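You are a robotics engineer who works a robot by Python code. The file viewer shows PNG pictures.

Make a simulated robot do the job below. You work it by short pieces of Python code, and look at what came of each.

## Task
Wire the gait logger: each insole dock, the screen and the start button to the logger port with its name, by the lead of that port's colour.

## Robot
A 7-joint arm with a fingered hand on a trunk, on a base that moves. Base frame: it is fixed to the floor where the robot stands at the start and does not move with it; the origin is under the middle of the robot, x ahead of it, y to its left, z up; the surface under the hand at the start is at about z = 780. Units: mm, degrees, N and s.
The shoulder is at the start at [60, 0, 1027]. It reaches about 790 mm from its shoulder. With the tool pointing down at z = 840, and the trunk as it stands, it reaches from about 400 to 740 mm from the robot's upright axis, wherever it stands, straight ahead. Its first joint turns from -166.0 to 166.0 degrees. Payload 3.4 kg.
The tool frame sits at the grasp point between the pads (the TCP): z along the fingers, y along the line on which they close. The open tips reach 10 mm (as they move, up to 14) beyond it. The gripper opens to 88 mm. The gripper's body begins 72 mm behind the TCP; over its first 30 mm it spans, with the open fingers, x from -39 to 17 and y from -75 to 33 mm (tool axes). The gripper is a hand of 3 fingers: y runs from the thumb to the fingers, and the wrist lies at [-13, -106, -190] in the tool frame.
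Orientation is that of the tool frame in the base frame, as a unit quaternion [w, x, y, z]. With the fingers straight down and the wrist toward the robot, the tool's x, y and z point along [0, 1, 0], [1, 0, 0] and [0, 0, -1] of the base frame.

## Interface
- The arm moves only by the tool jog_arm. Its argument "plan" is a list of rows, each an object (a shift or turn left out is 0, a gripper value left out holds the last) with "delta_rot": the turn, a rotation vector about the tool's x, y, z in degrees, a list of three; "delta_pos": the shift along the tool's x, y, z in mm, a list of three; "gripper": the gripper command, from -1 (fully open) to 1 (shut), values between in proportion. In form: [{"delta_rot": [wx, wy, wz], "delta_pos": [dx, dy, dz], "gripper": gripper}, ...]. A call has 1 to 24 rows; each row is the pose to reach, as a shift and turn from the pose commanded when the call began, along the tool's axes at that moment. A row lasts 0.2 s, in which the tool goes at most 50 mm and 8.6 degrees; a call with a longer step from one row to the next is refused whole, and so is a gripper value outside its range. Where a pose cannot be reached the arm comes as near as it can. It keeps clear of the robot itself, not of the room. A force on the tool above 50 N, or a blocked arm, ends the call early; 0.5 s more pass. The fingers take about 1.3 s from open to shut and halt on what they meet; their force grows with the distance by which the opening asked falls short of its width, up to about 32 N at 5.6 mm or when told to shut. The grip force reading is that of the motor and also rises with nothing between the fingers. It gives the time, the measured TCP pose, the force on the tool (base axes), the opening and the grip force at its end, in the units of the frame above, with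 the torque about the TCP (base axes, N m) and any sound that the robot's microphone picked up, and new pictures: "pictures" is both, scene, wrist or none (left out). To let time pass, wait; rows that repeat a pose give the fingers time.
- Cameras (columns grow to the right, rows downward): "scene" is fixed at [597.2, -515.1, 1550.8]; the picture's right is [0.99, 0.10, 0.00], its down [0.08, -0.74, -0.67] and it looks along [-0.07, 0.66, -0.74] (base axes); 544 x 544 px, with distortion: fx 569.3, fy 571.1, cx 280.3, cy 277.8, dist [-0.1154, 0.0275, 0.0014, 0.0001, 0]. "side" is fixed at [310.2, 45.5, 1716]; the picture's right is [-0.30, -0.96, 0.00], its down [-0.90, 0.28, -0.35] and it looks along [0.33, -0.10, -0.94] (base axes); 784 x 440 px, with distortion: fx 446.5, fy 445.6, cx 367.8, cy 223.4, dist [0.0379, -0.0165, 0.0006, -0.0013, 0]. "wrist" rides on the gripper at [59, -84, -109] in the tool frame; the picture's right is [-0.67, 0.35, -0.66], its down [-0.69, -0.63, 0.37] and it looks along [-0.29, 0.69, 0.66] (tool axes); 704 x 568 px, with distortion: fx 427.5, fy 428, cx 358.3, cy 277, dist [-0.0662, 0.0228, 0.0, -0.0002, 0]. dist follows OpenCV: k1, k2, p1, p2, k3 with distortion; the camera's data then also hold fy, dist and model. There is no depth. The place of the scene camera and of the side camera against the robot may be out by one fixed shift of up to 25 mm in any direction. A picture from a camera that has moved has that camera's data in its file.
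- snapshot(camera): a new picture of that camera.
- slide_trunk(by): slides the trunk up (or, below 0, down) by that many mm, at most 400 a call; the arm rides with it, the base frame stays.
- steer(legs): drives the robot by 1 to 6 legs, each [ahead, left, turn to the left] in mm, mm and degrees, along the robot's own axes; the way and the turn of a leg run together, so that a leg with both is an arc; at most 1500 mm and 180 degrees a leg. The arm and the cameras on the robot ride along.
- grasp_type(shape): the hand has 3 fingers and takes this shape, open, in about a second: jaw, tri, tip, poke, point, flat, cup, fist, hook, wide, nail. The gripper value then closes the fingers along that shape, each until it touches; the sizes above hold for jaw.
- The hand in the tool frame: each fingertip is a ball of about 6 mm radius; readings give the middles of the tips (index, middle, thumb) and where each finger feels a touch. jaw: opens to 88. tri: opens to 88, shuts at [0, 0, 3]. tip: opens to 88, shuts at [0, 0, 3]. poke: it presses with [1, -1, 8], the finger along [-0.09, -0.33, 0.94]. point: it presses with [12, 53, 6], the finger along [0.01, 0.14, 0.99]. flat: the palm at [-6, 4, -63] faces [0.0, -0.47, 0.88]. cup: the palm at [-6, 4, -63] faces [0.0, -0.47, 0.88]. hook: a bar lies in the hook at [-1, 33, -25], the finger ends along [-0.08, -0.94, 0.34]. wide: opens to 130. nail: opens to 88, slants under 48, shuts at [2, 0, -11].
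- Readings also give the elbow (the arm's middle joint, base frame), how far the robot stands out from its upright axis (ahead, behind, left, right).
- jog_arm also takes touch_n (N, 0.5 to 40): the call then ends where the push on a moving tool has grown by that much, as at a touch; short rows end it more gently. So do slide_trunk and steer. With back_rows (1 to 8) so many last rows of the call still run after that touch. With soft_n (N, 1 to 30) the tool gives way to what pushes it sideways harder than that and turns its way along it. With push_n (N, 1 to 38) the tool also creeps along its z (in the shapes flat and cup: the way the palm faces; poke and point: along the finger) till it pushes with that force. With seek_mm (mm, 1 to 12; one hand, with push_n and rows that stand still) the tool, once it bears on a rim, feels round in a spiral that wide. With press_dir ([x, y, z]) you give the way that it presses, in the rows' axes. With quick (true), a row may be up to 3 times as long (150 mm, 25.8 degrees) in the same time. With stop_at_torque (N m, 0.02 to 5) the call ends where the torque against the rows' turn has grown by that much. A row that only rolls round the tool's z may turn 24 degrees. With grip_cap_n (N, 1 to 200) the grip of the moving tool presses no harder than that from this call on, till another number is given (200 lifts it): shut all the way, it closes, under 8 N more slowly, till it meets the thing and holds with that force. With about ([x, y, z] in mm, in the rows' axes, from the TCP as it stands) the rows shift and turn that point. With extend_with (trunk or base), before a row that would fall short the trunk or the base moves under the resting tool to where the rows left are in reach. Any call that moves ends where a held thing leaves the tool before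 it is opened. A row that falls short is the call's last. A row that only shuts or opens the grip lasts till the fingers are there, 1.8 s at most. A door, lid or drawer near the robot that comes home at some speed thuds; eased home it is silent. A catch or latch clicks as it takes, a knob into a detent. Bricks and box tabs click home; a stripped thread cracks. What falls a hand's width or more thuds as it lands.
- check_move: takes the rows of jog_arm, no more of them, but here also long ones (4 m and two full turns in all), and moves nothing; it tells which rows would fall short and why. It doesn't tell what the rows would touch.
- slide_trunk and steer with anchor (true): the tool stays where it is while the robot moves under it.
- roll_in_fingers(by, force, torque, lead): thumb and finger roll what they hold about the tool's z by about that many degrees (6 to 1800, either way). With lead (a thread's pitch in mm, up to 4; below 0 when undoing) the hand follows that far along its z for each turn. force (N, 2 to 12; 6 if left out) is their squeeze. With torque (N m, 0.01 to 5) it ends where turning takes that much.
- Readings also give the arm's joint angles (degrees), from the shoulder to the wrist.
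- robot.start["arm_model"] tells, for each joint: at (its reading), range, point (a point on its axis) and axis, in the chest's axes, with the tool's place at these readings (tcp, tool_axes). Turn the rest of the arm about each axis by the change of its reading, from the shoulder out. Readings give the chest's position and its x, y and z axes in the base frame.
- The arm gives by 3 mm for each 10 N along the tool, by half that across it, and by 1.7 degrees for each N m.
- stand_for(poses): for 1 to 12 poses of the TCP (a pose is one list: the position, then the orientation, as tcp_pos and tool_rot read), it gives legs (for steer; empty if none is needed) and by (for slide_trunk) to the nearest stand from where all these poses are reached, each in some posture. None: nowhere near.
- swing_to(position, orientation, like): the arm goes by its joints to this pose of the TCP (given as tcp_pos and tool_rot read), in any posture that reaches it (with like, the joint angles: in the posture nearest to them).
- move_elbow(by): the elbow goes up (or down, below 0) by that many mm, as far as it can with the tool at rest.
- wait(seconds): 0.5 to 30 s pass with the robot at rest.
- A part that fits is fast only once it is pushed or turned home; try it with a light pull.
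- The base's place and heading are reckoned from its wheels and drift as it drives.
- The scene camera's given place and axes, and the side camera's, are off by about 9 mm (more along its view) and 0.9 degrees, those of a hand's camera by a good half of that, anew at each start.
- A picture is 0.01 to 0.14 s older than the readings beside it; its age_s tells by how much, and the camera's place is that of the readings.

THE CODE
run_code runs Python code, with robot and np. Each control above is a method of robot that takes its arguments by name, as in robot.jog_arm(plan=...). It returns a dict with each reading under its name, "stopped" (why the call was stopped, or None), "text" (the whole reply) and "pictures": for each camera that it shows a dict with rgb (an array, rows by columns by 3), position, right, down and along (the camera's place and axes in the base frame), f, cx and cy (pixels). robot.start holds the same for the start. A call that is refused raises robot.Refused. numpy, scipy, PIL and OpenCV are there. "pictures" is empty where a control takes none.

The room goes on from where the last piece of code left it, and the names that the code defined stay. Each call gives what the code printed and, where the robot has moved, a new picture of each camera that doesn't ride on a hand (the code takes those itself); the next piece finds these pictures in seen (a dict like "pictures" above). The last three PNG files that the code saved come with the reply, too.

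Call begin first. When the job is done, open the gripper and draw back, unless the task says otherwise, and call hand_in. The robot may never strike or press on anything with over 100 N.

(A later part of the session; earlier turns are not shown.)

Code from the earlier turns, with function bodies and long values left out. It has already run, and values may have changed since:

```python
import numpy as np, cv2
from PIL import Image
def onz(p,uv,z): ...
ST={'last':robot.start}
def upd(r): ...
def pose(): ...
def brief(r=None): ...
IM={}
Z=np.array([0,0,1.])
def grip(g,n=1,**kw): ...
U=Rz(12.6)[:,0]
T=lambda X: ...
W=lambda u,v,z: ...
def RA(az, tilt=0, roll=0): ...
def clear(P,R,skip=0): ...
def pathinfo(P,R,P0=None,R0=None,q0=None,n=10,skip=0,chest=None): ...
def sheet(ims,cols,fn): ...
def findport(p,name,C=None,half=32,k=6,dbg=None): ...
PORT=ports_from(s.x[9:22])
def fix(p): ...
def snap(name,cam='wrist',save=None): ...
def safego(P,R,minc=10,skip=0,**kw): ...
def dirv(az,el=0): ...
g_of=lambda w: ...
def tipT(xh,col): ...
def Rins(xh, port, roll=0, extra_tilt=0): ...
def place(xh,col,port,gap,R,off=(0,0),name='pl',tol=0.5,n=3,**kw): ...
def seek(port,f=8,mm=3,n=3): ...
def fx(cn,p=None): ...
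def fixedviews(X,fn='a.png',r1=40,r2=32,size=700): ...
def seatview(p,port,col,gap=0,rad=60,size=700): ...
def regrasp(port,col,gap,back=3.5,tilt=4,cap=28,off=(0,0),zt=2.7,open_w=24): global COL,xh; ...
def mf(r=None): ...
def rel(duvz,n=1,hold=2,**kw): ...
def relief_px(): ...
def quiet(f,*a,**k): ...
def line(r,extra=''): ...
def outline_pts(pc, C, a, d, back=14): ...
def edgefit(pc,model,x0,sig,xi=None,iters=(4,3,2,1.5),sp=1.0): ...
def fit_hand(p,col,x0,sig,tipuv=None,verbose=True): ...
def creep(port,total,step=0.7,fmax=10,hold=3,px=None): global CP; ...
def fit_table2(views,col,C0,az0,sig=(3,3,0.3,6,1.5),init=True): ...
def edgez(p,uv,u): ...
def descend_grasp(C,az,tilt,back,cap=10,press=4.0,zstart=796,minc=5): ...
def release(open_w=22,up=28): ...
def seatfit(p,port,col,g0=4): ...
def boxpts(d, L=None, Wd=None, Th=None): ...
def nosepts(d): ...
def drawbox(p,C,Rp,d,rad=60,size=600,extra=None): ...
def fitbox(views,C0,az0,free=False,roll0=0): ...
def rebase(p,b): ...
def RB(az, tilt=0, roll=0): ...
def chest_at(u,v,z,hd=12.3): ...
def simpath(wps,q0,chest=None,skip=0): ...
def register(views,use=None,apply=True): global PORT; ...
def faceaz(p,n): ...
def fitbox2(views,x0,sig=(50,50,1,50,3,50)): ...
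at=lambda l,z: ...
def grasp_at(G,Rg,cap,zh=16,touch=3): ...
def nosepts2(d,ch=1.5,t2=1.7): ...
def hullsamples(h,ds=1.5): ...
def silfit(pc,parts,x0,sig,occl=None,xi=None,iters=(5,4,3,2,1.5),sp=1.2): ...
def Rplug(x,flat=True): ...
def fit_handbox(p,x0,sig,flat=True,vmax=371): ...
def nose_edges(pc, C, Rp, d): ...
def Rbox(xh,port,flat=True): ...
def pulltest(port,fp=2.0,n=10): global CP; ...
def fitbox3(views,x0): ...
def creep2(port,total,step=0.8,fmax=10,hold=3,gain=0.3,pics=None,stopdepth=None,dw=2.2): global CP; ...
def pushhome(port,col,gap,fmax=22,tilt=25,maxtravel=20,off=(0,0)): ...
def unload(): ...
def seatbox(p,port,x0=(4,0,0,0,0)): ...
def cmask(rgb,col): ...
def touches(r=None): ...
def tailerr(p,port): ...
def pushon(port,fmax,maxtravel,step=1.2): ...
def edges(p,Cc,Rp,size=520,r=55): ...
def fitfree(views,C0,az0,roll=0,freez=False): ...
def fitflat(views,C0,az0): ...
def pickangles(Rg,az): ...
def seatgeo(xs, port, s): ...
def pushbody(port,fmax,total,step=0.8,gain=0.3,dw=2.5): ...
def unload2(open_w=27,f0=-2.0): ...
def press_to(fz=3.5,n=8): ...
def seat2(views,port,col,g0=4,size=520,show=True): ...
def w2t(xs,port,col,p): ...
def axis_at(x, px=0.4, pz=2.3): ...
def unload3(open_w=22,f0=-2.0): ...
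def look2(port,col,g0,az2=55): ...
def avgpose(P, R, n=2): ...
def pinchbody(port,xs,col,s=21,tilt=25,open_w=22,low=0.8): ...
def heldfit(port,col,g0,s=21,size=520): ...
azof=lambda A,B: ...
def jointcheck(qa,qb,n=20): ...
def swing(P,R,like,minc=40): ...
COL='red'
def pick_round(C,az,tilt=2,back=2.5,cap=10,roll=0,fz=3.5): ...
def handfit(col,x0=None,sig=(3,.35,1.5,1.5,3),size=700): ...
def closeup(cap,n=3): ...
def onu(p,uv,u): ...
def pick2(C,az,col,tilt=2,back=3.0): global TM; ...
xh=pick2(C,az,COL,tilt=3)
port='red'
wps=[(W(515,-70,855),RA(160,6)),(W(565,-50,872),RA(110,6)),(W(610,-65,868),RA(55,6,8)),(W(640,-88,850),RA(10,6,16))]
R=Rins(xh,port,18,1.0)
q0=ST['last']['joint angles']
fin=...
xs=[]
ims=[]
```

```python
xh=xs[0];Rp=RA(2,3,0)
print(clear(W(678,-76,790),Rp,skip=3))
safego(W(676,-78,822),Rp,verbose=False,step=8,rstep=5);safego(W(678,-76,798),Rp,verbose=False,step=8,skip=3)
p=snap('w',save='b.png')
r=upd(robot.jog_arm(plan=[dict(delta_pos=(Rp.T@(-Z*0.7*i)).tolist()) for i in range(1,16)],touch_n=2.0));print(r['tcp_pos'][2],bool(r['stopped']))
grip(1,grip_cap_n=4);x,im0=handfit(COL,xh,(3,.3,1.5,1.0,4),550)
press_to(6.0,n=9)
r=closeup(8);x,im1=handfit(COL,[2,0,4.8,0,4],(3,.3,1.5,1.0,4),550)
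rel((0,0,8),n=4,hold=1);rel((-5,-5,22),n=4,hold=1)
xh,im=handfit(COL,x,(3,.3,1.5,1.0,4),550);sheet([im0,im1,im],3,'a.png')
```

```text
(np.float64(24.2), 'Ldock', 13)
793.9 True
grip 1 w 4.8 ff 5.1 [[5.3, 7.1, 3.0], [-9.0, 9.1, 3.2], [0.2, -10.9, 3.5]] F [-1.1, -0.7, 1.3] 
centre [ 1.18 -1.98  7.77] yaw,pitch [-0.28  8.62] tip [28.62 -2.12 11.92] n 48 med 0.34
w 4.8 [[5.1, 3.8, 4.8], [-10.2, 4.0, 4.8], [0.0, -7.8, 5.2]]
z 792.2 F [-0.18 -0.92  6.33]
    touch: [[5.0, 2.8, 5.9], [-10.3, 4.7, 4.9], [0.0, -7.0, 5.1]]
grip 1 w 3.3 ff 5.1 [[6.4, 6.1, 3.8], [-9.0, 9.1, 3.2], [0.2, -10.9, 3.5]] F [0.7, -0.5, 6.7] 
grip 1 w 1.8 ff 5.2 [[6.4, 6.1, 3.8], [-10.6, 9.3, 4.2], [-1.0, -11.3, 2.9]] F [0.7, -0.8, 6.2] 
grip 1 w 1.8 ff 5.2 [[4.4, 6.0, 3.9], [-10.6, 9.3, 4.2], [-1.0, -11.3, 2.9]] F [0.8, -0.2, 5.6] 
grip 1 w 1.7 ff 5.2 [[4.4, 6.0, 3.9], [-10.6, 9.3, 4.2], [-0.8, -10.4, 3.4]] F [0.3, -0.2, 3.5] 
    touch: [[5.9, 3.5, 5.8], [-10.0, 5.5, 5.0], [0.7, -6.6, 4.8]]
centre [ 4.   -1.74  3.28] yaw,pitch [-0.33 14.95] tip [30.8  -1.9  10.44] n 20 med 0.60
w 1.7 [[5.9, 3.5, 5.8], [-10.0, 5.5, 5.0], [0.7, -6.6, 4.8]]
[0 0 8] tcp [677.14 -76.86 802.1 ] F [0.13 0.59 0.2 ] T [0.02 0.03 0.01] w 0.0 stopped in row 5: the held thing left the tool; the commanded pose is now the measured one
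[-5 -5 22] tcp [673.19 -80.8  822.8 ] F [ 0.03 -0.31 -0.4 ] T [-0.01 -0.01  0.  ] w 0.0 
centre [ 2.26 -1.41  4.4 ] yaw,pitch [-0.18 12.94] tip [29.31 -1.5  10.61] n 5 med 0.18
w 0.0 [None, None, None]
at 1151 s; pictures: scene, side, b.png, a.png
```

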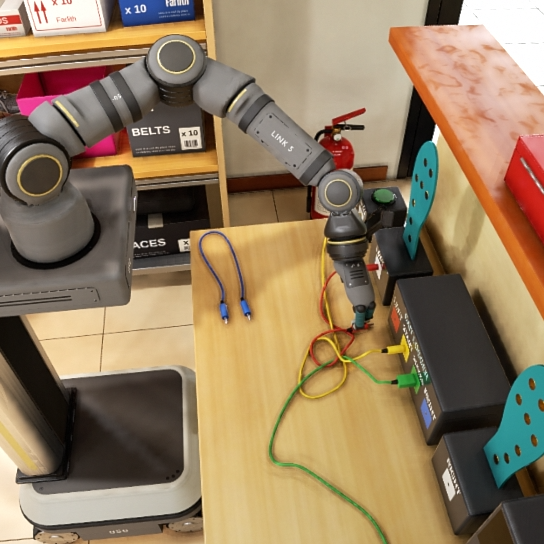

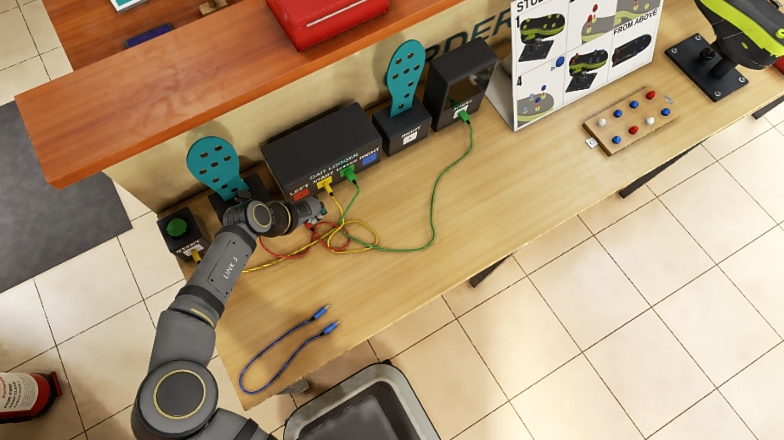

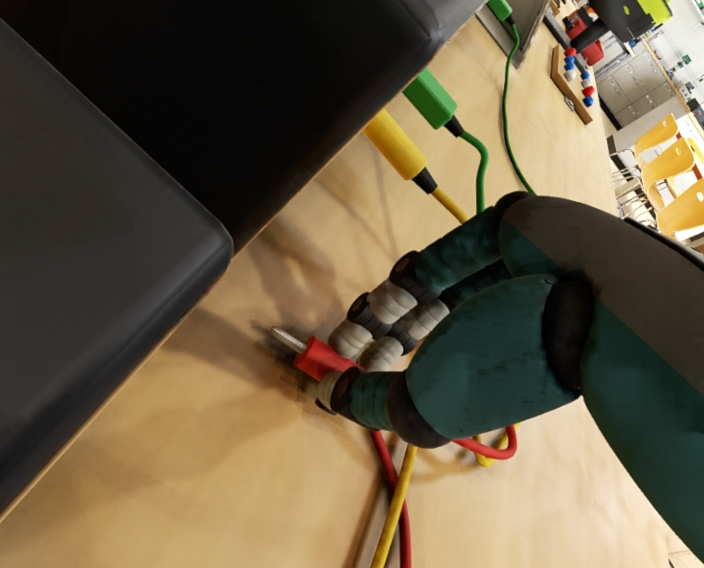

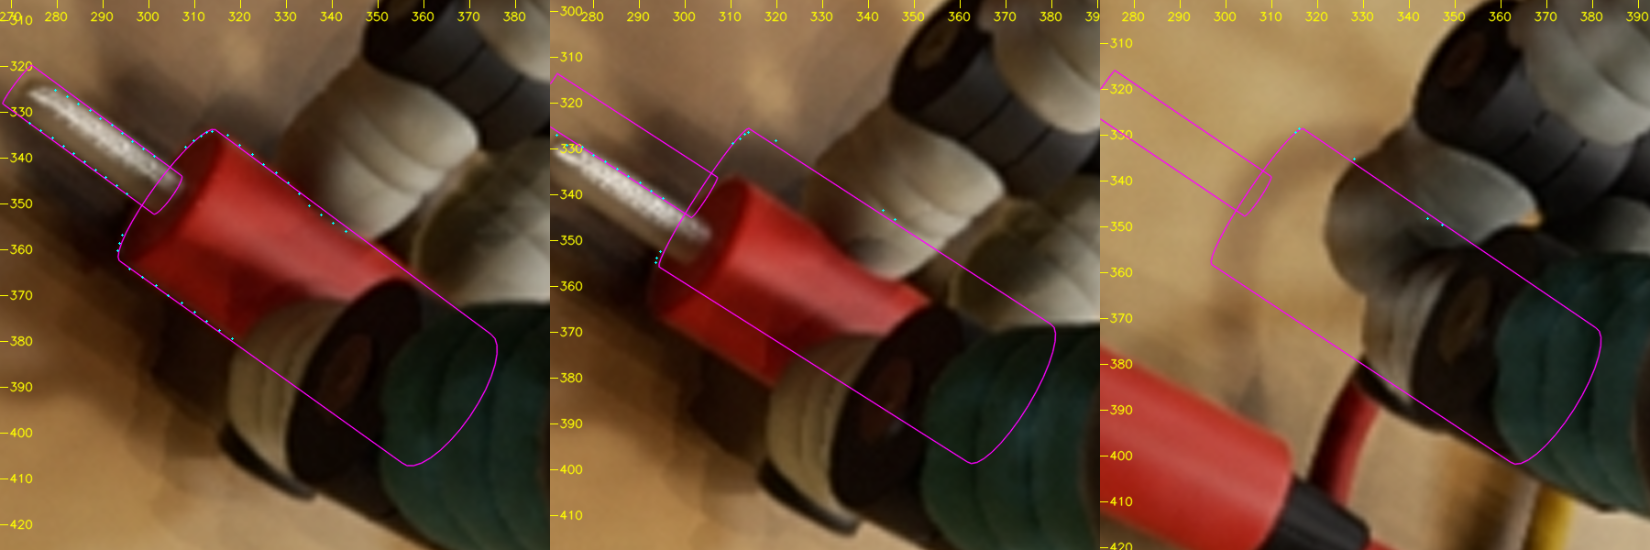

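```python
grip(g_of(26),n=2,grip_cap_n=9)
safego(W(660,-80,830),RA(5,12),verbose=False,step=8);p1=snap('v1',save='b.png')
safego(W(655,-85,828),RA(28,14),verbose=False,step=8);p2=snap('v2',save='c.png');brief()
C,az,ims=fit_table2([p1,p2],'red',W(680,-75,786),0,sig=(3,3,0.6,6,5));sheet([cv2.resize(i,(600,600)) for i in ims],2,'a.png');print(T(C),az)
```

```text
grip 0.41 w 25.8 ff 0.0 [[4.6, 19.1, 3.2], [-8.9, 18.2, 2.8], [0.2, -19.2, 1.6]] F [0.7, -0.6, -0.7] 
t 1154.8 tcp [657.5, 59.9, 826.5] F [-0.3, 0.5, 0.9] T [0.03, 0.0, -0.02] w 25.9 ff 0.1 q [-14.5, 45.5, -33.3, 109.7, 25.5, -1.9, 37.0]  
   [679.75 -73.06 785.67] [12.81 -2.08] n 69 med 0.26
   [679.16 -72.21 785.77] [12.54 -4.21] n 68 med 0.26
[679.46 -72.63 785.72] 12.67400014069689
at 1155 s; pictures: scene, side, b.png, c.png, a.png
```

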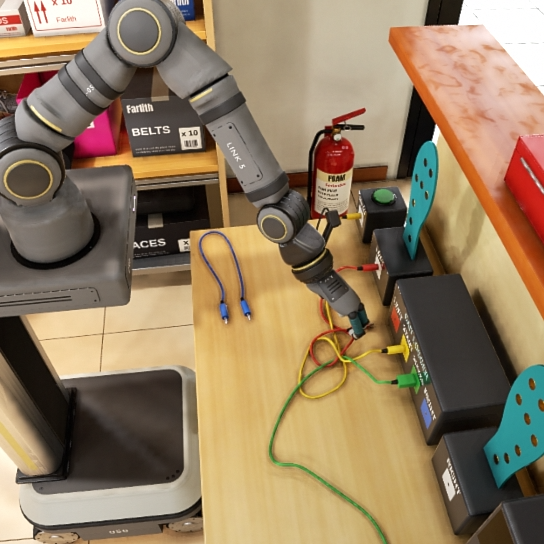

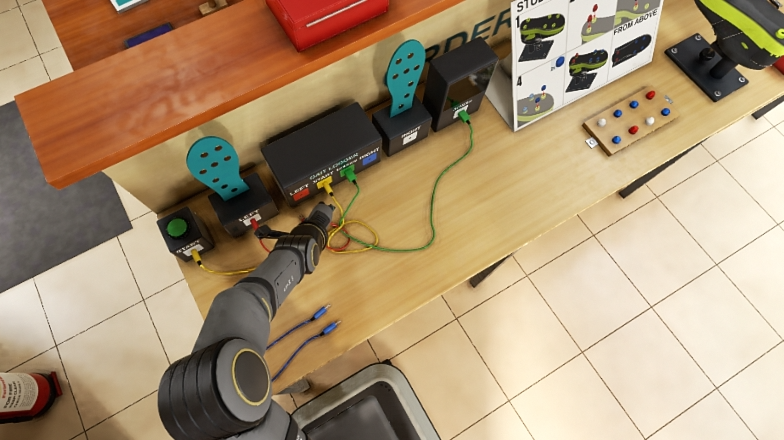

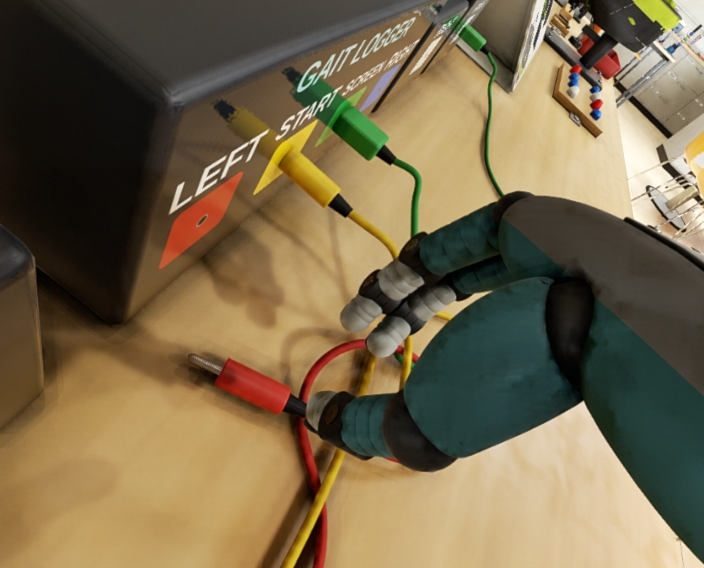

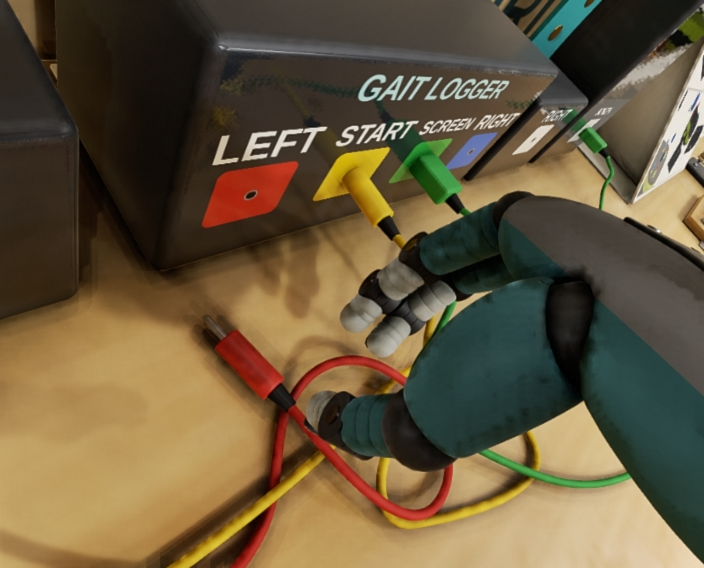

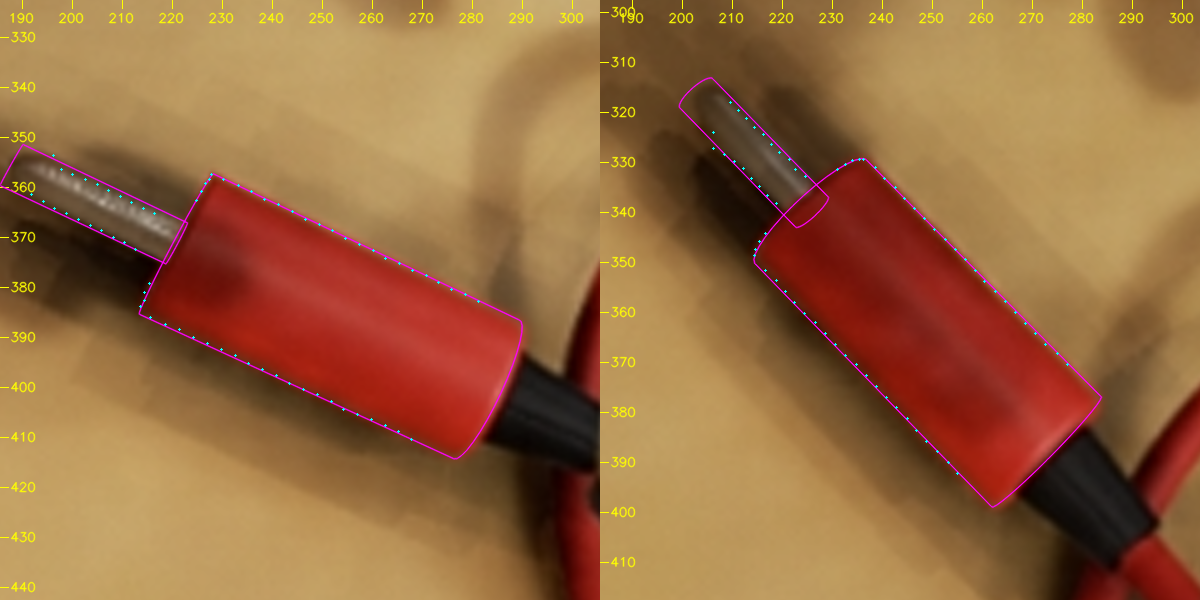

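```python
for uv in[(282,420),(298,385),(325,364),(355,358)]: print('cord',T(onz(p2,np.array(uv,float),785)))
Rg=RA(az,3);G=C-dirv(az)*2.5
for f in([5,19,3],[-9,19,3],[0,-19,3]): print('tip',T(G+Rg@np.array(f)))
print(clear(np.r_[G[:2],790],Rg,skip=3),clear(np.r_[G[:2],790],Rg,skip=13))
register([p1,p2],use=['red'],apply=False)
for p in(p1,p2):
    f=findport(p,'red');print(None if f is None else (T(f['X']-PORT['red']),f['off']))
safego(np.r_[G[:2],818],Rg,verbose=False,step=8,rstep=4);brief()
r=pick_round(C,az,tilt=3,back=2.5,roll=0,fz=2.0,cap=7)
TM=[];xh,im0=handfit(COL,[2.5,0,4,0,5],size=550)
if r['finger_force']>4.5:
    rel((0,0,8),n=4,hold=1);rel((-5,-5,22),n=4,hold=1)
    xh,im=handfit(COL,xh,(3,.3,1.5,1.0,4),550);sheet([im0,im],2,'a.png')
```

```text
cord [653.17 -72.27 785.  ]
cord [661.83 -86.33 785.  ]
cord [ 663.77 -103.16  785.  ]
cord [ 659.16 -118.84  785.  ]
tip [686.21 -90.59 782.98]
tip [672.57 -93.66 782.25]
tip [673.   -54.61 782.72]
(np.float64(26.4), 'Ldock', 13) (np.float64(26.4), 'Ldock', 13)
shift [-0.12  0.61 -0.  ] turn 0.23 obs ['red'] res [ 0. -0.]
(array([0.  , 0.95, 1.65]), array([0.74, 1.08]))
(array([-0.  , -0.04, -0.85]), array([0.22, 0.46]))
t 1156.2 tcp [675.3, 76.6, 819.2] F [0.3, -1.4, 0.1] T [-0.02, -0.01, -0.01] w 25.9 ff 0.1 q [-33.8, 69.5, -57.5, 89.8, 31.0, 31.7, 60.5]  
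clear (np.float64(26.4), 'Ldock', 13)
xy err [ 0.56 -0.85  0.  ]
z 790.4 True
z 789.2 F [-0.75 -0.32  2.39]
    touch: [-, [-11.4, 16.6, 9.9], -]
grip 1 w 8.3 ff 6.4 [[5.5, 7.0, 3.5], [-9.2, 7.2, 3.0], [-0.3, -14.8, 2.4]] F [-1.5, 1.0, 3.4] 
    touch: [[4.9, 2.2, 3.6], [-8.8, 2.2, 2.9], [2.3, -15.2, 7.5]]
centre [ 1.23 -3.91  4.19] yaw,pitch [-0.    4.67] tip [28.89 -3.91  6.45] n 47 med 0.24
w 8.3 [[4.9, 2.2, 3.6], [-8.8, 2.2, 2.9], [2.3, -15.2, 7.5]]
[0 0 8] tcp [677.81 -73.43 797.8 ] F [ 0.   0.  -0.3] T [-0.03 -0.    0.01] w 6.8 
    touch: [[4.9, 3.0, 3.6], [-9.5, 4.6, 2.8], [0.0, -8.9, 3.4]]
[-5 -5 22] tcp [672.06 -78.5  818.6 ] F [-0.25  0.26 -0.6 ] T [-0.02 -0.03 -0.02] w 6.8 
    touch: [[5.4, 3.2, 4.1], [-8.2, 4.4, 3.7], [0.3, -9.3, 2.5]]
centre [ 1.61 -3.23  2.97] yaw,pitch [-0.29  9.8 ] tip [28.95 -3.37  7.69] n 51 med 0.24
w 6.8 [[5.4, 3.2, 4.1], [-8.2, 4.4, 3.7], [0.3, -9.3, 2.5]]
at 1168 s; pictures: scene, side, a.png
```

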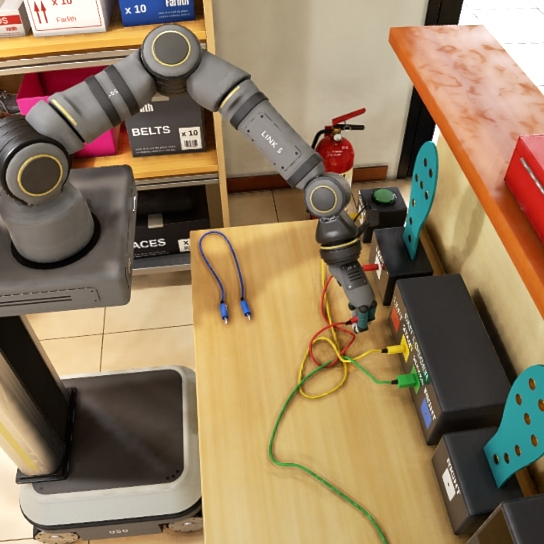

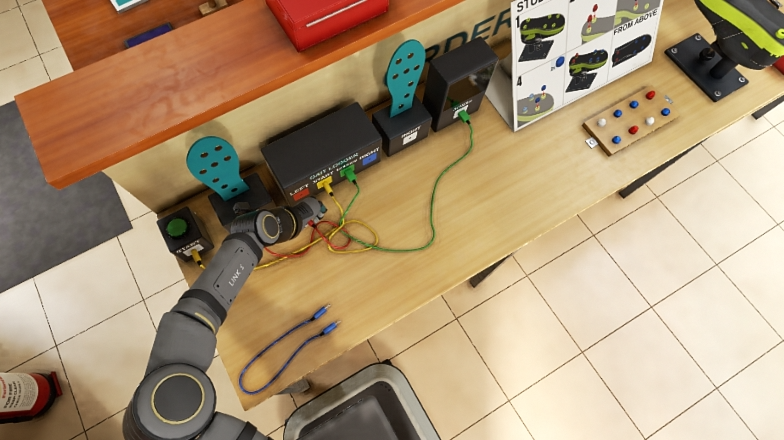

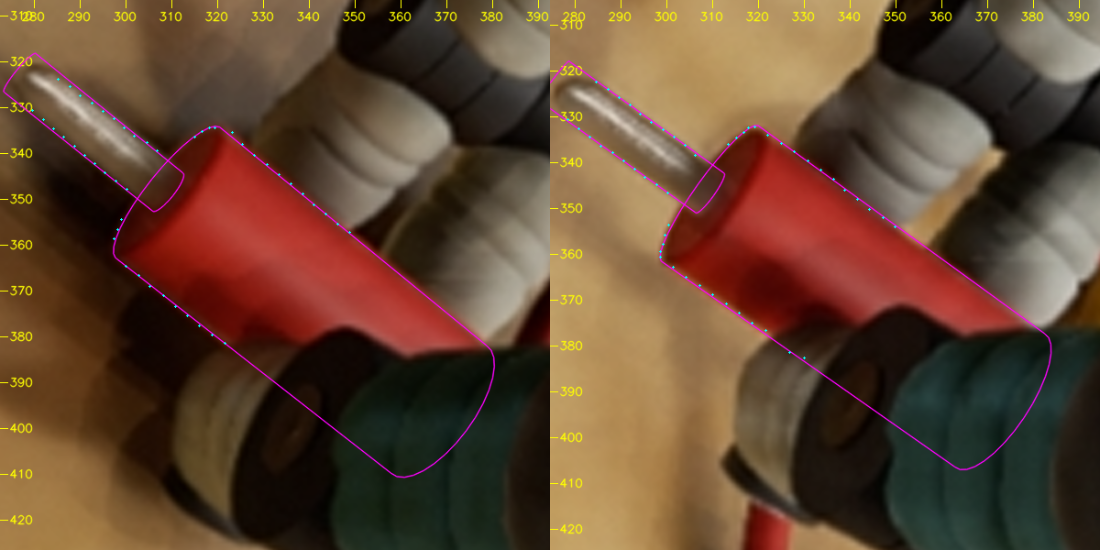

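```python
TM=TM[1:]
R=Rins(xh,port,15,0)
Pf=PORT[port]+U*10-R@tipT(xh,COL);print(clear(Pf,R,skip=9),clear(Pf,R,skip=13),pathinfo(PORT[port]-U*35-R@tipT(xh,COL),R))
p=place(xh,COL,port,35,R,n=1,step=8,rstep=4);brief()
xs=[];ims=[]
for i in range(3):
    x,im=handfit(COL,xh,(3,.2,1.5,1.0,3),550);xs.append(x);ims.append(im)
    if i<2: quiet(rel,(5,0,0),n=2,hold=1)
sheet(ims,3,'a.png');Image.fromarray(IM['h']['rgb']).save('b.png')
```

```text
(np.float64(10.8), 'Lins2', 13) (np.float64(10.8), 'Lins2', 13) (array([-22.17,  61.56, -52.07,  89.87,  40.41,  36.28,  57.09]), np.float64(0.0), (np.float64(28.6), 'table', 1))
  tip off (u,v,z) [ 0.25 -0.31  0.57] rot off 0.4
t 1169.6 tcp [671.9, 52.5, 827.5] F [-0.2, 0.3, -0.3] T [-0.01, 0.0, -0.02] w 6.8 ff 7.1 q [-21.6, 61.4, -51.8, 89.5, 40.1, 36.5, 57.3]  
centre [ 1.47 -3.01  3.37] yaw,pitch [-0.34 10.47] tip [28.75 -3.18  8.41] n 46 med 0.31
w 6.8 [[5.1, 3.2, 3.2], [-8.1, 3.9, 3.2], [-0.4, -9.5, 2.8]]
centre [ 1.78 -2.97  3.  ] yaw,pitch [-0.27 10.99] tip [29.02 -3.1   8.29] n 49 med 0.51
w 6.9 [[4.2, 3.3, 3.5], [-9.4, 3.9, 3.9], [1.1, -8.5, 2.6]]
centre [ 1.75 -2.98  3.06] yaw,pitch [-0.23 10.84] tip [29.01 -3.09  8.28] n 49 med 0.52
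w 6.9 [[5.0, 3.4, 4.4], [-9.4, 4.0, 2.9], [0.9, -7.5, 2.6]]
at 1171 s; pictures: scene, side, a.png, b.png
```

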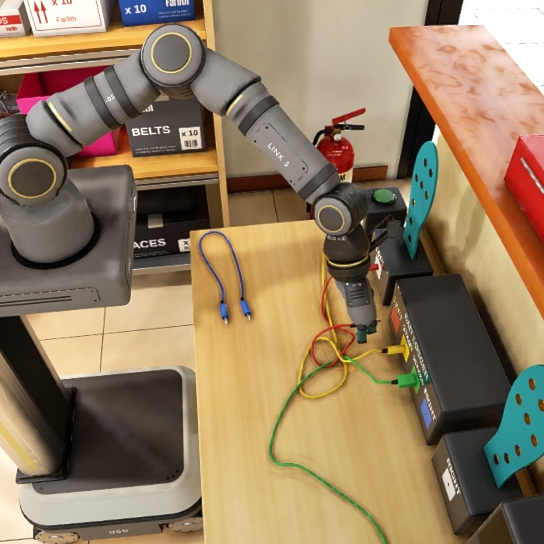

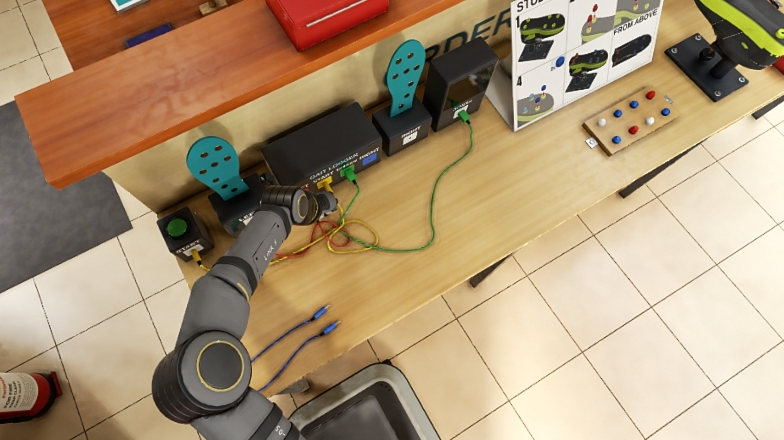

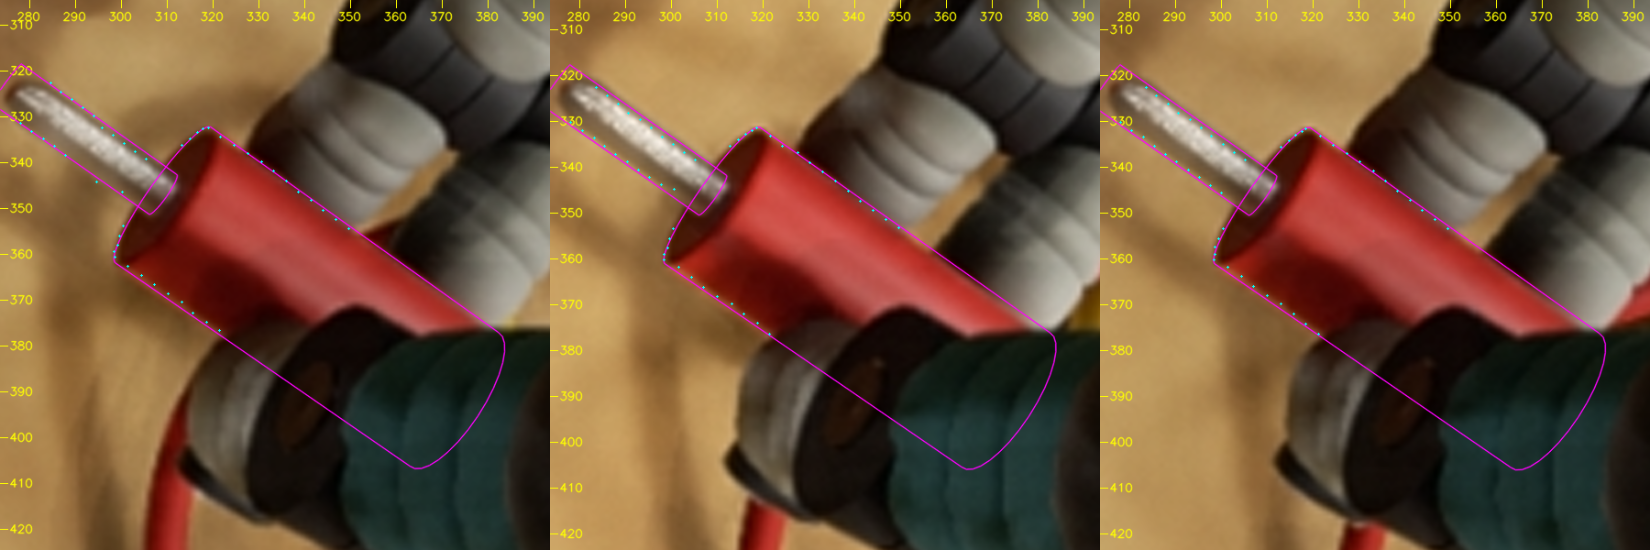

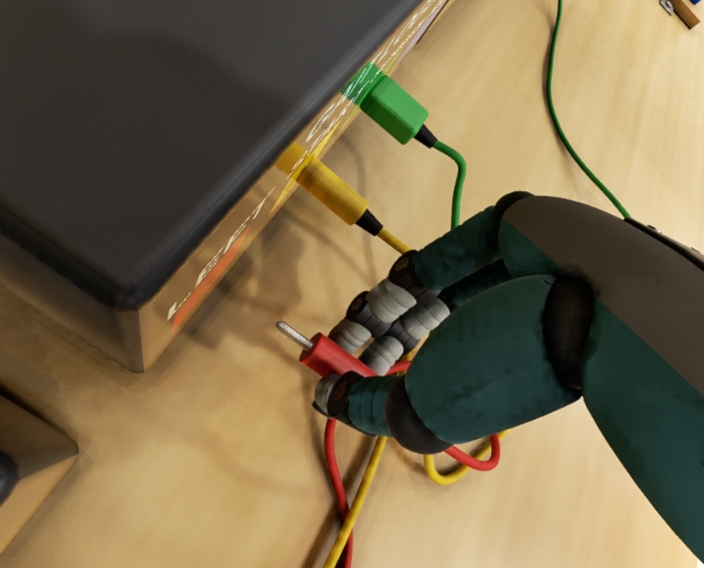

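```python
xh=np.mean(xs,0);grip(1,grip_cap_n=10)
x,im=handfit(COL,xh,(3,.2,1.5,0.8,3),550);xh=(xh+2*x)/3
R=Rins(xh,port,15,0)
p=place(xh,COL,port,8,R,n=1,step=6,rstep=4)
p=place(xh,COL,port,2.5,R,n=4,tol=0.5,step=4)
r=creep2(port,12.8,step=0.8,fmax=6.5)
fixedviews(PORT[port]-U*15,r1=28,r2=24)
```

```text
grip 1 w 7.1 ff 10.0 [[6.2, 6.4, 2.9], [-9.2, 9.0, 3.3], [-0.3, -12.4, 1.9]] F [-1.0, -0.9, -0.4] 
centre [ 1.63 -2.81  2.51] yaw,pitch [-0.34 11.93] tip [28.78 -2.97  8.25] n 49 med 0.54
w 7.1 [[4.1, 2.7, 3.7], [-10.0, 5.4, 3.2], [0.2, -7.9, 2.5]]
  tip off (u,v,z) [-0.36 -0.44 -1.1 ] rot off 0.3
  tip off (u,v,z) [0.   0.42 0.61] rot off 0.2
  tip off (u,v,z) [ 1.78 -0.39  0.13] rot off 0.2
tip [-1.23 -0.49  0.2 ] F [-0.18 -0.29 -0.11] w 6.3 [0.04 0.   0.01] 
tip [ 0.31 -0.94 -1.3 ] F [ 0.23  0.02 -0.09] w 6.2 [ 0.03  0.   -0.01] 
tip [ 0.99  0.76 -1.4 ] F [-0.5  -0.43  0.06] w 6.6 [-0.01 -0.02  0.03] 
tip [ 1.83  0.36 -1.47] F [-0.69 -0.02 -0.6 ] w 6.7 [0.02 0.01 0.02] 
tip [ 1.83  0.36 -1.47] F [-0.68 -0.12 -0.42] w 6.7 [0.   0.02 0.05] 
tip [ 2.88  0.03 -0.37] F [-1.12 -0.18 -0.48] w 6.7 [-0.04  0.02 -0.03] 
tip [3.41 0.11 0.13] F [-1.71 -0.37 -0.76] w 6.7 [-0.03 -0.   -0.01] 
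tip [1.86 0.05 0.03] F [-2.34 -0.3  -0.57] w 6.7 [0.02 0.02 0.04] 
tip [ 5.09 -0.16 -0.17] F [-3.81 -0.85 -0.78] w 6.7 [-0.01 -0.02  0.  ] 
tip [ 5.59  0.24 -1.57] F [-4.72 -0.4  -0.69] w 6.7 [0.01 0.04 0.  ] 
tip [ 6.46 -1.39 -0.2 ] F [-4.01 -0.49 -0.5 ] w 6.7 [0.   0.02 0.04] 
tip [ 7.38 -1.39 -1.37] F [-4.83 -0.71 -0.59] w 6.7 [0.   0.01 0.03] 
tip [ 7.09 -0.4   0.1 ] F [-5.54  0.78 -0.25] w 6.7 [0.   0.02 0.01] 
tip [ 7.09 -0.4   0.1 ] F [-5.74  0.14  0.11] w 6.7 [ 0.01 -0.    0.02] 
tip [ 7.26 -0.54  0.13] F [-6.7   0.62 -0.23] w 7.3 [-0.04  0.04  0.03]
at 1188 s; pictures: scene, side, a.png
```

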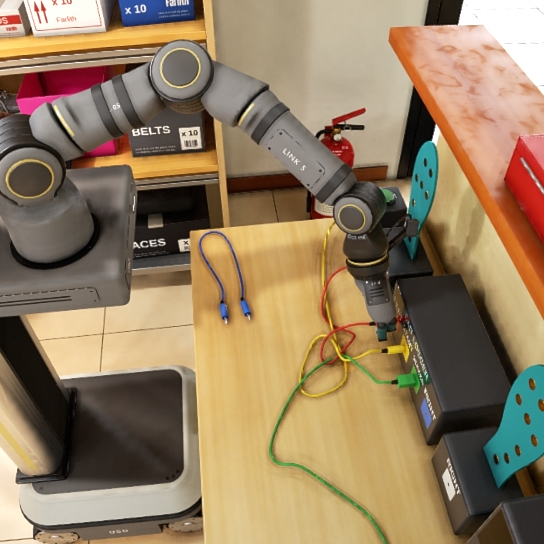

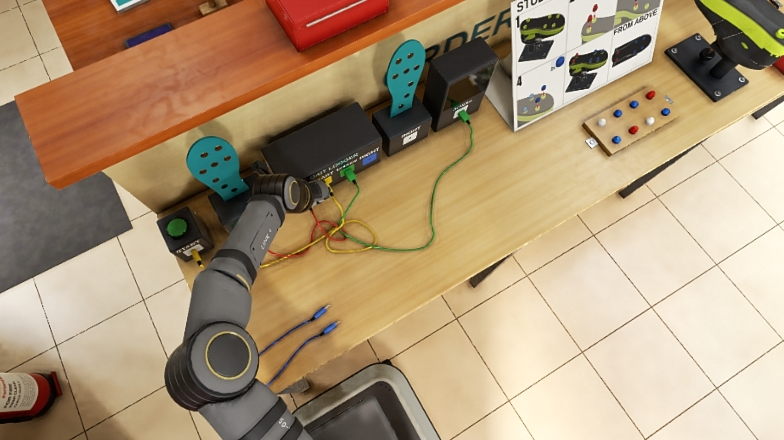

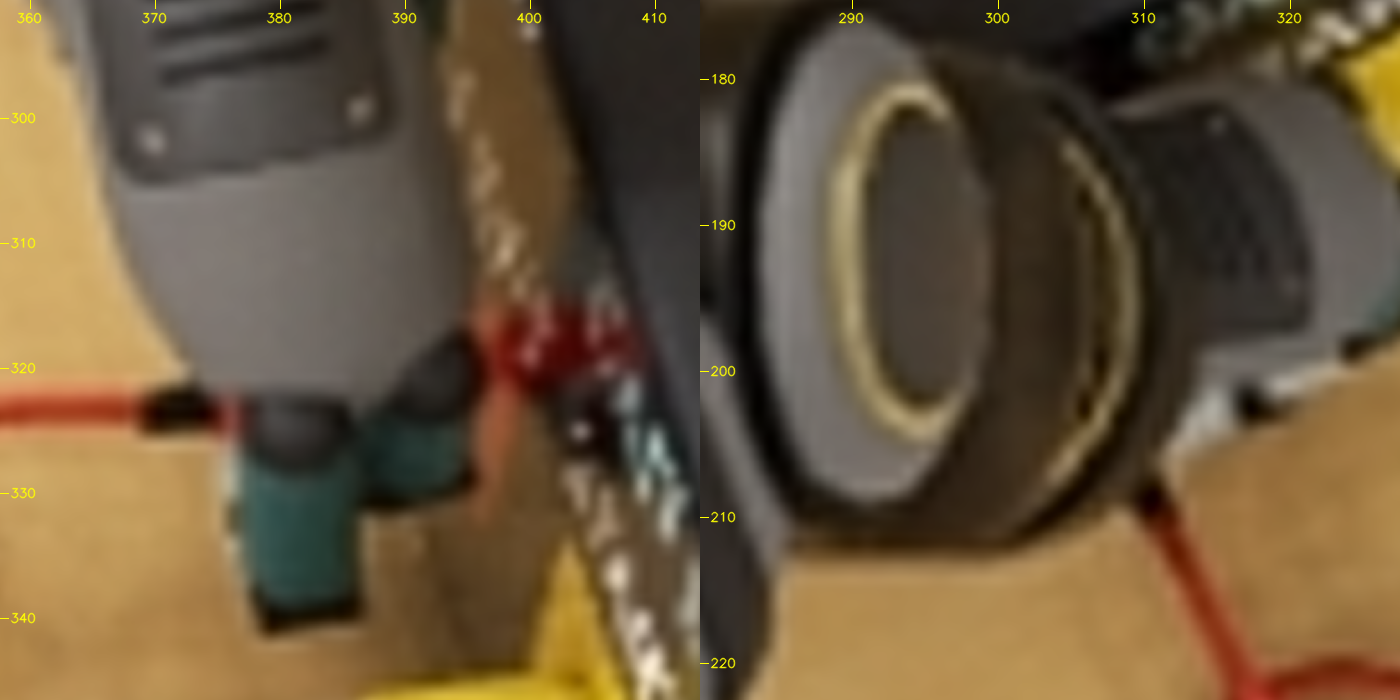

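```python
ok=pulltest(port,1.8,n=8);print(ok)
if ok:
    f=mf()[0];quiet(rel,(f*0.55,0,0),n=2,hold=1);grip(g_of(20),n=2)
    rel((-3,3,14),n=3,hold=0);rel((-12,3,12),n=3,hold=0)
    xs=look2(port,COL,6.5,az2=40);brief()
```

```text
tip [ 6.62 -0.2   0.3 ] F [-4.44  0.13 -0.42] w 7.3  
tip [7.04 0.74 0.6 ] F [-0.77 -0.13 -0.01] w 7.3  
tip [6.48 0.61 0.41] F [2.18 0.38 0.81] w 6.5  
True
grip 0.55 w 18.6 ff 0.0 [[5.3, 14.9, 3.8], [-8.4, 16.8, 2.8], [0.5, -16.1, 3.4]] F [0.8, 0.2, -0.8] 
[-3  3 14] tcp [706.31 -91.68 839.6 ] F [ 0.04  0.2  -0.1 ] T [-0.02  0.02  0.01] w 18.8 
[-12   3  12] tcp [694.36 -88.3  852.2 ] F [0.26 0.25 0.1 ] T [-0.01  0.01  0.  ] w 18.8 
red gap 6.6 mouth [ 0.07 -0.29] yaw -0.1 pitch 1.7 cost 1.4
t 1198.2 tcp [672.8, 51.8, 853.3] F [0.0, -0.4, -0.2] T [0.02, 0.01, 0.02] w 18.8 ff 0.1 q [25.5, 37.1, 2.2, 111.3, -5.7, -12.1, 40.3]
at 1198 s; pictures: scene, side, a.png
```

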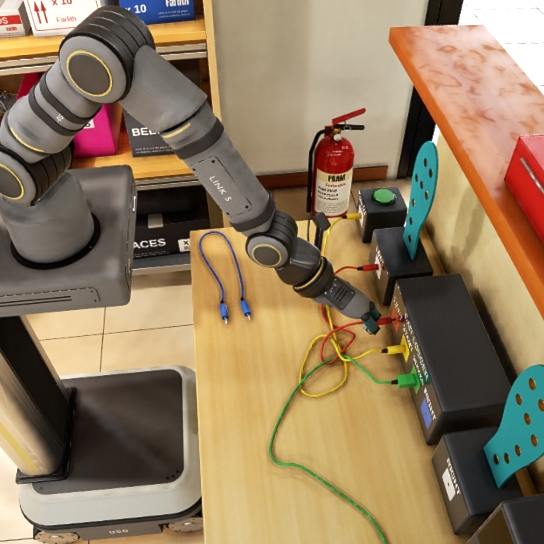

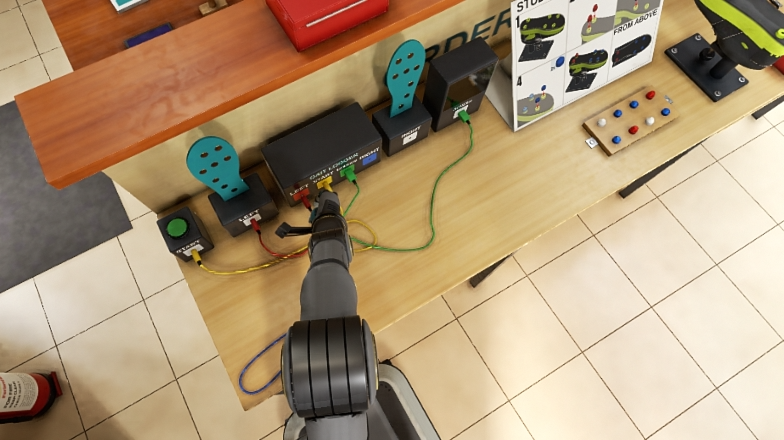

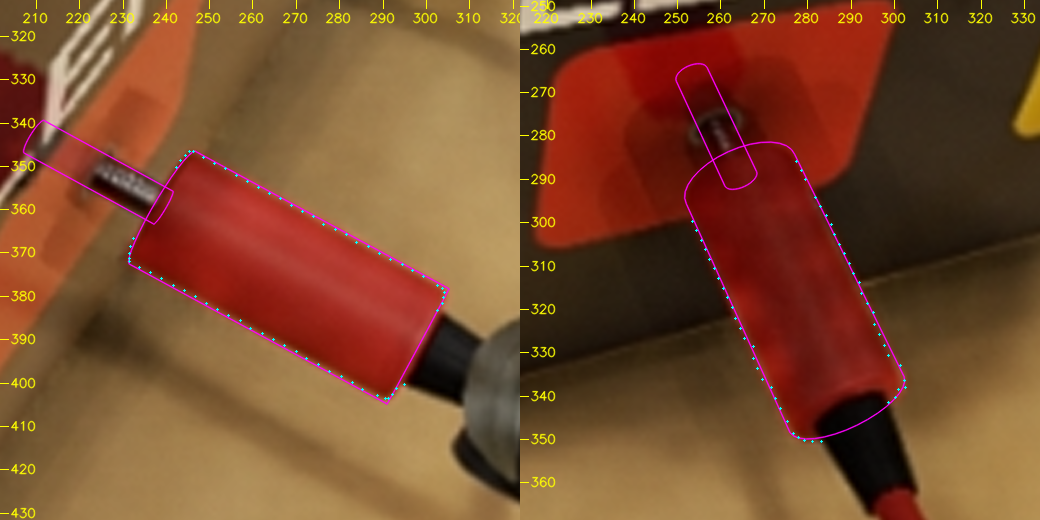

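```python
r=pinchbody(port,xs,COL)
x,dist,im=heldfit(port,COL,xs[0]);Image.fromarray(im).save('a.png');brief()
```

```text
grip 0.5 w 23.5 ff 0.0 [[0.1, 16.1, 2.6], [-7.0, -2.5, -40.0], [0.1, -16.9, 1.7]] F [-0.6, 0.0, -0.1] 
off [1.38 0.95 2.77]
grip 1 w 11.8 ff 5.7 [[1.1, 10.3, 2.9], [-6.8, -3.5, -45.3], [-0.6, -10.3, 1.8]] F [0.0, -0.5, -0.3] 
    touch: [[1.1, 6.3, 2.1], -, [-0.6, -5.4, 2.4]]
[ 0.   -0.09  1.12] tcp [702.53 -90.74 825.9 ] F [-0.23  0.24  0.24] T [-0.02  0.02  0.05] w 11.8 
    touch: [[0.5, 5.3, 2.2], -, [1.0, -5.7, 2.1]]
[[1.1, 10.3, 2.9], [-7.0, -2.5, -49.1], [-0.6, -10.3, 1.8]] [-29.15  -0.31   0.72]
red gap 6.7 [ 0.24 -0.51  0.75 -0.2 ] med 0.29
held: gap 6.6 mouth [ 0.03 -0.73] yaw 0.5 pitch -0.2 pinch v -0.2 tail [-0.21 -0.64] med 0.27
t 1210.6 tcp [705.4, 64.7, 825.9] F [-0.3, 0.8, 1.1] T [-0.02, 0.02, 0.05] w 11.8 ff 6.2 q [-35.4, 71.7, -58.9, 94.9, 45.8, 17.7, 70.3]
at 1211 s; pictures: scene, side, b.png, a.png
```

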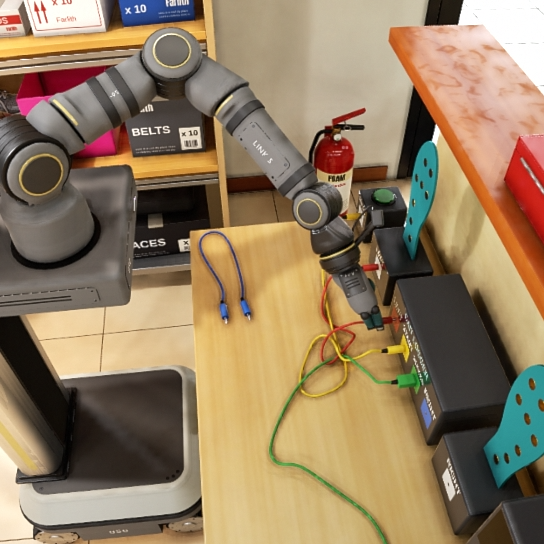

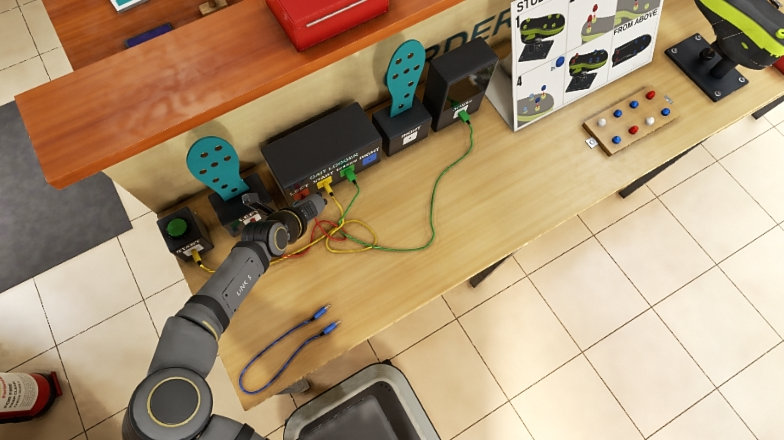

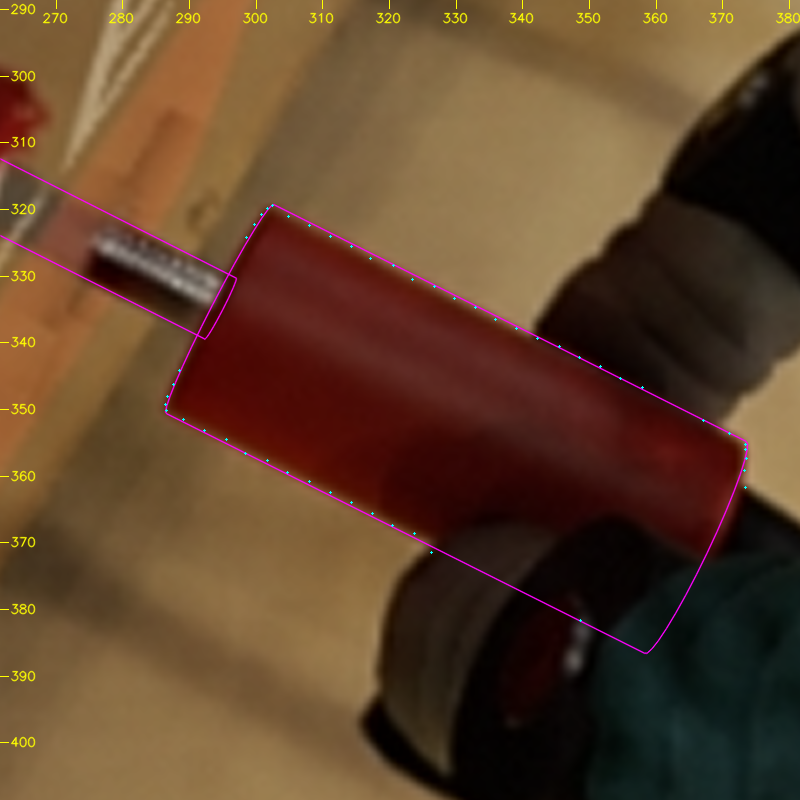

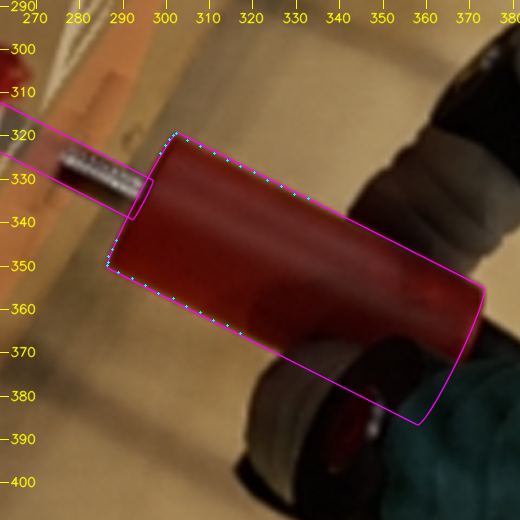

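```python
quiet(rel,(0,0,0.3),n=1,hold=1)
r=closeup(17)
pushbody(port,14.5,17,step=1.0,dw=2.8)
```

```text
grip 1 w 10.1 ff 17.0 [[1.1, 10.3, 2.9], [-7.6, -1.2, -48.9], [0.3, -8.9, 1.9]] F [-0.7, -0.8, -0.4] 
    touch: [[1.3, 6.7, 1.8], -, [0.0, -5.3, 0.5]]
[-28.77  -0.38   2.18] F [-1.94 -0.35  0.01] 9.9 
[-28.19  -0.46   0.69] F [-3.87 -0.55 -0.15] 9.9 
[-27.85  -0.43   0.48] F [-4.49 -0.49  0.04] 9.8 
[-27.91   0.11   1.56] F [-6.18  0.21 -0.47] 9.1 
[-27.48   0.13   1.4 ] F [-7.52 -0.31 -0.18] 9.1 
[-26.49  -0.71   1.03] F [-9.67  0.37 -0.33] 9.3 
[-25.71   0.09   1.45] F [-10.36   0.02  -0.84] 9.3 
[-25.02  -1.2    0.76] F [-11.59   0.75  -0.07] 9.4 
[-24.63  -0.87   0.85] F [-12.37   0.27  -0.67] 9.4 
[-24.4    0.14   1.22] F [-13.91   1.39  -0.84] 9.4 
[-21.89   0.39   1.41] F [-10.07   0.83  -0.66] 9.5 
[-21.69   0.49   1.17] F [-10.5    0.92   0.36] 9.5 
[-20.38   0.41   0.99] F [-12.53   0.83  -0.2 ] 9.5 
[-20.27   0.43   1.08] F [-13.02   1.31  -0.08] 9.5 
[-19.97   0.77   1.09] F [-14.96   1.67  -0.02] 9.5 
    touch: [[0.8, 7.4, 1.8], -, [1.1, -5.6, 1.2]]
at 1226 s; pictures: scene, side, a.png
```

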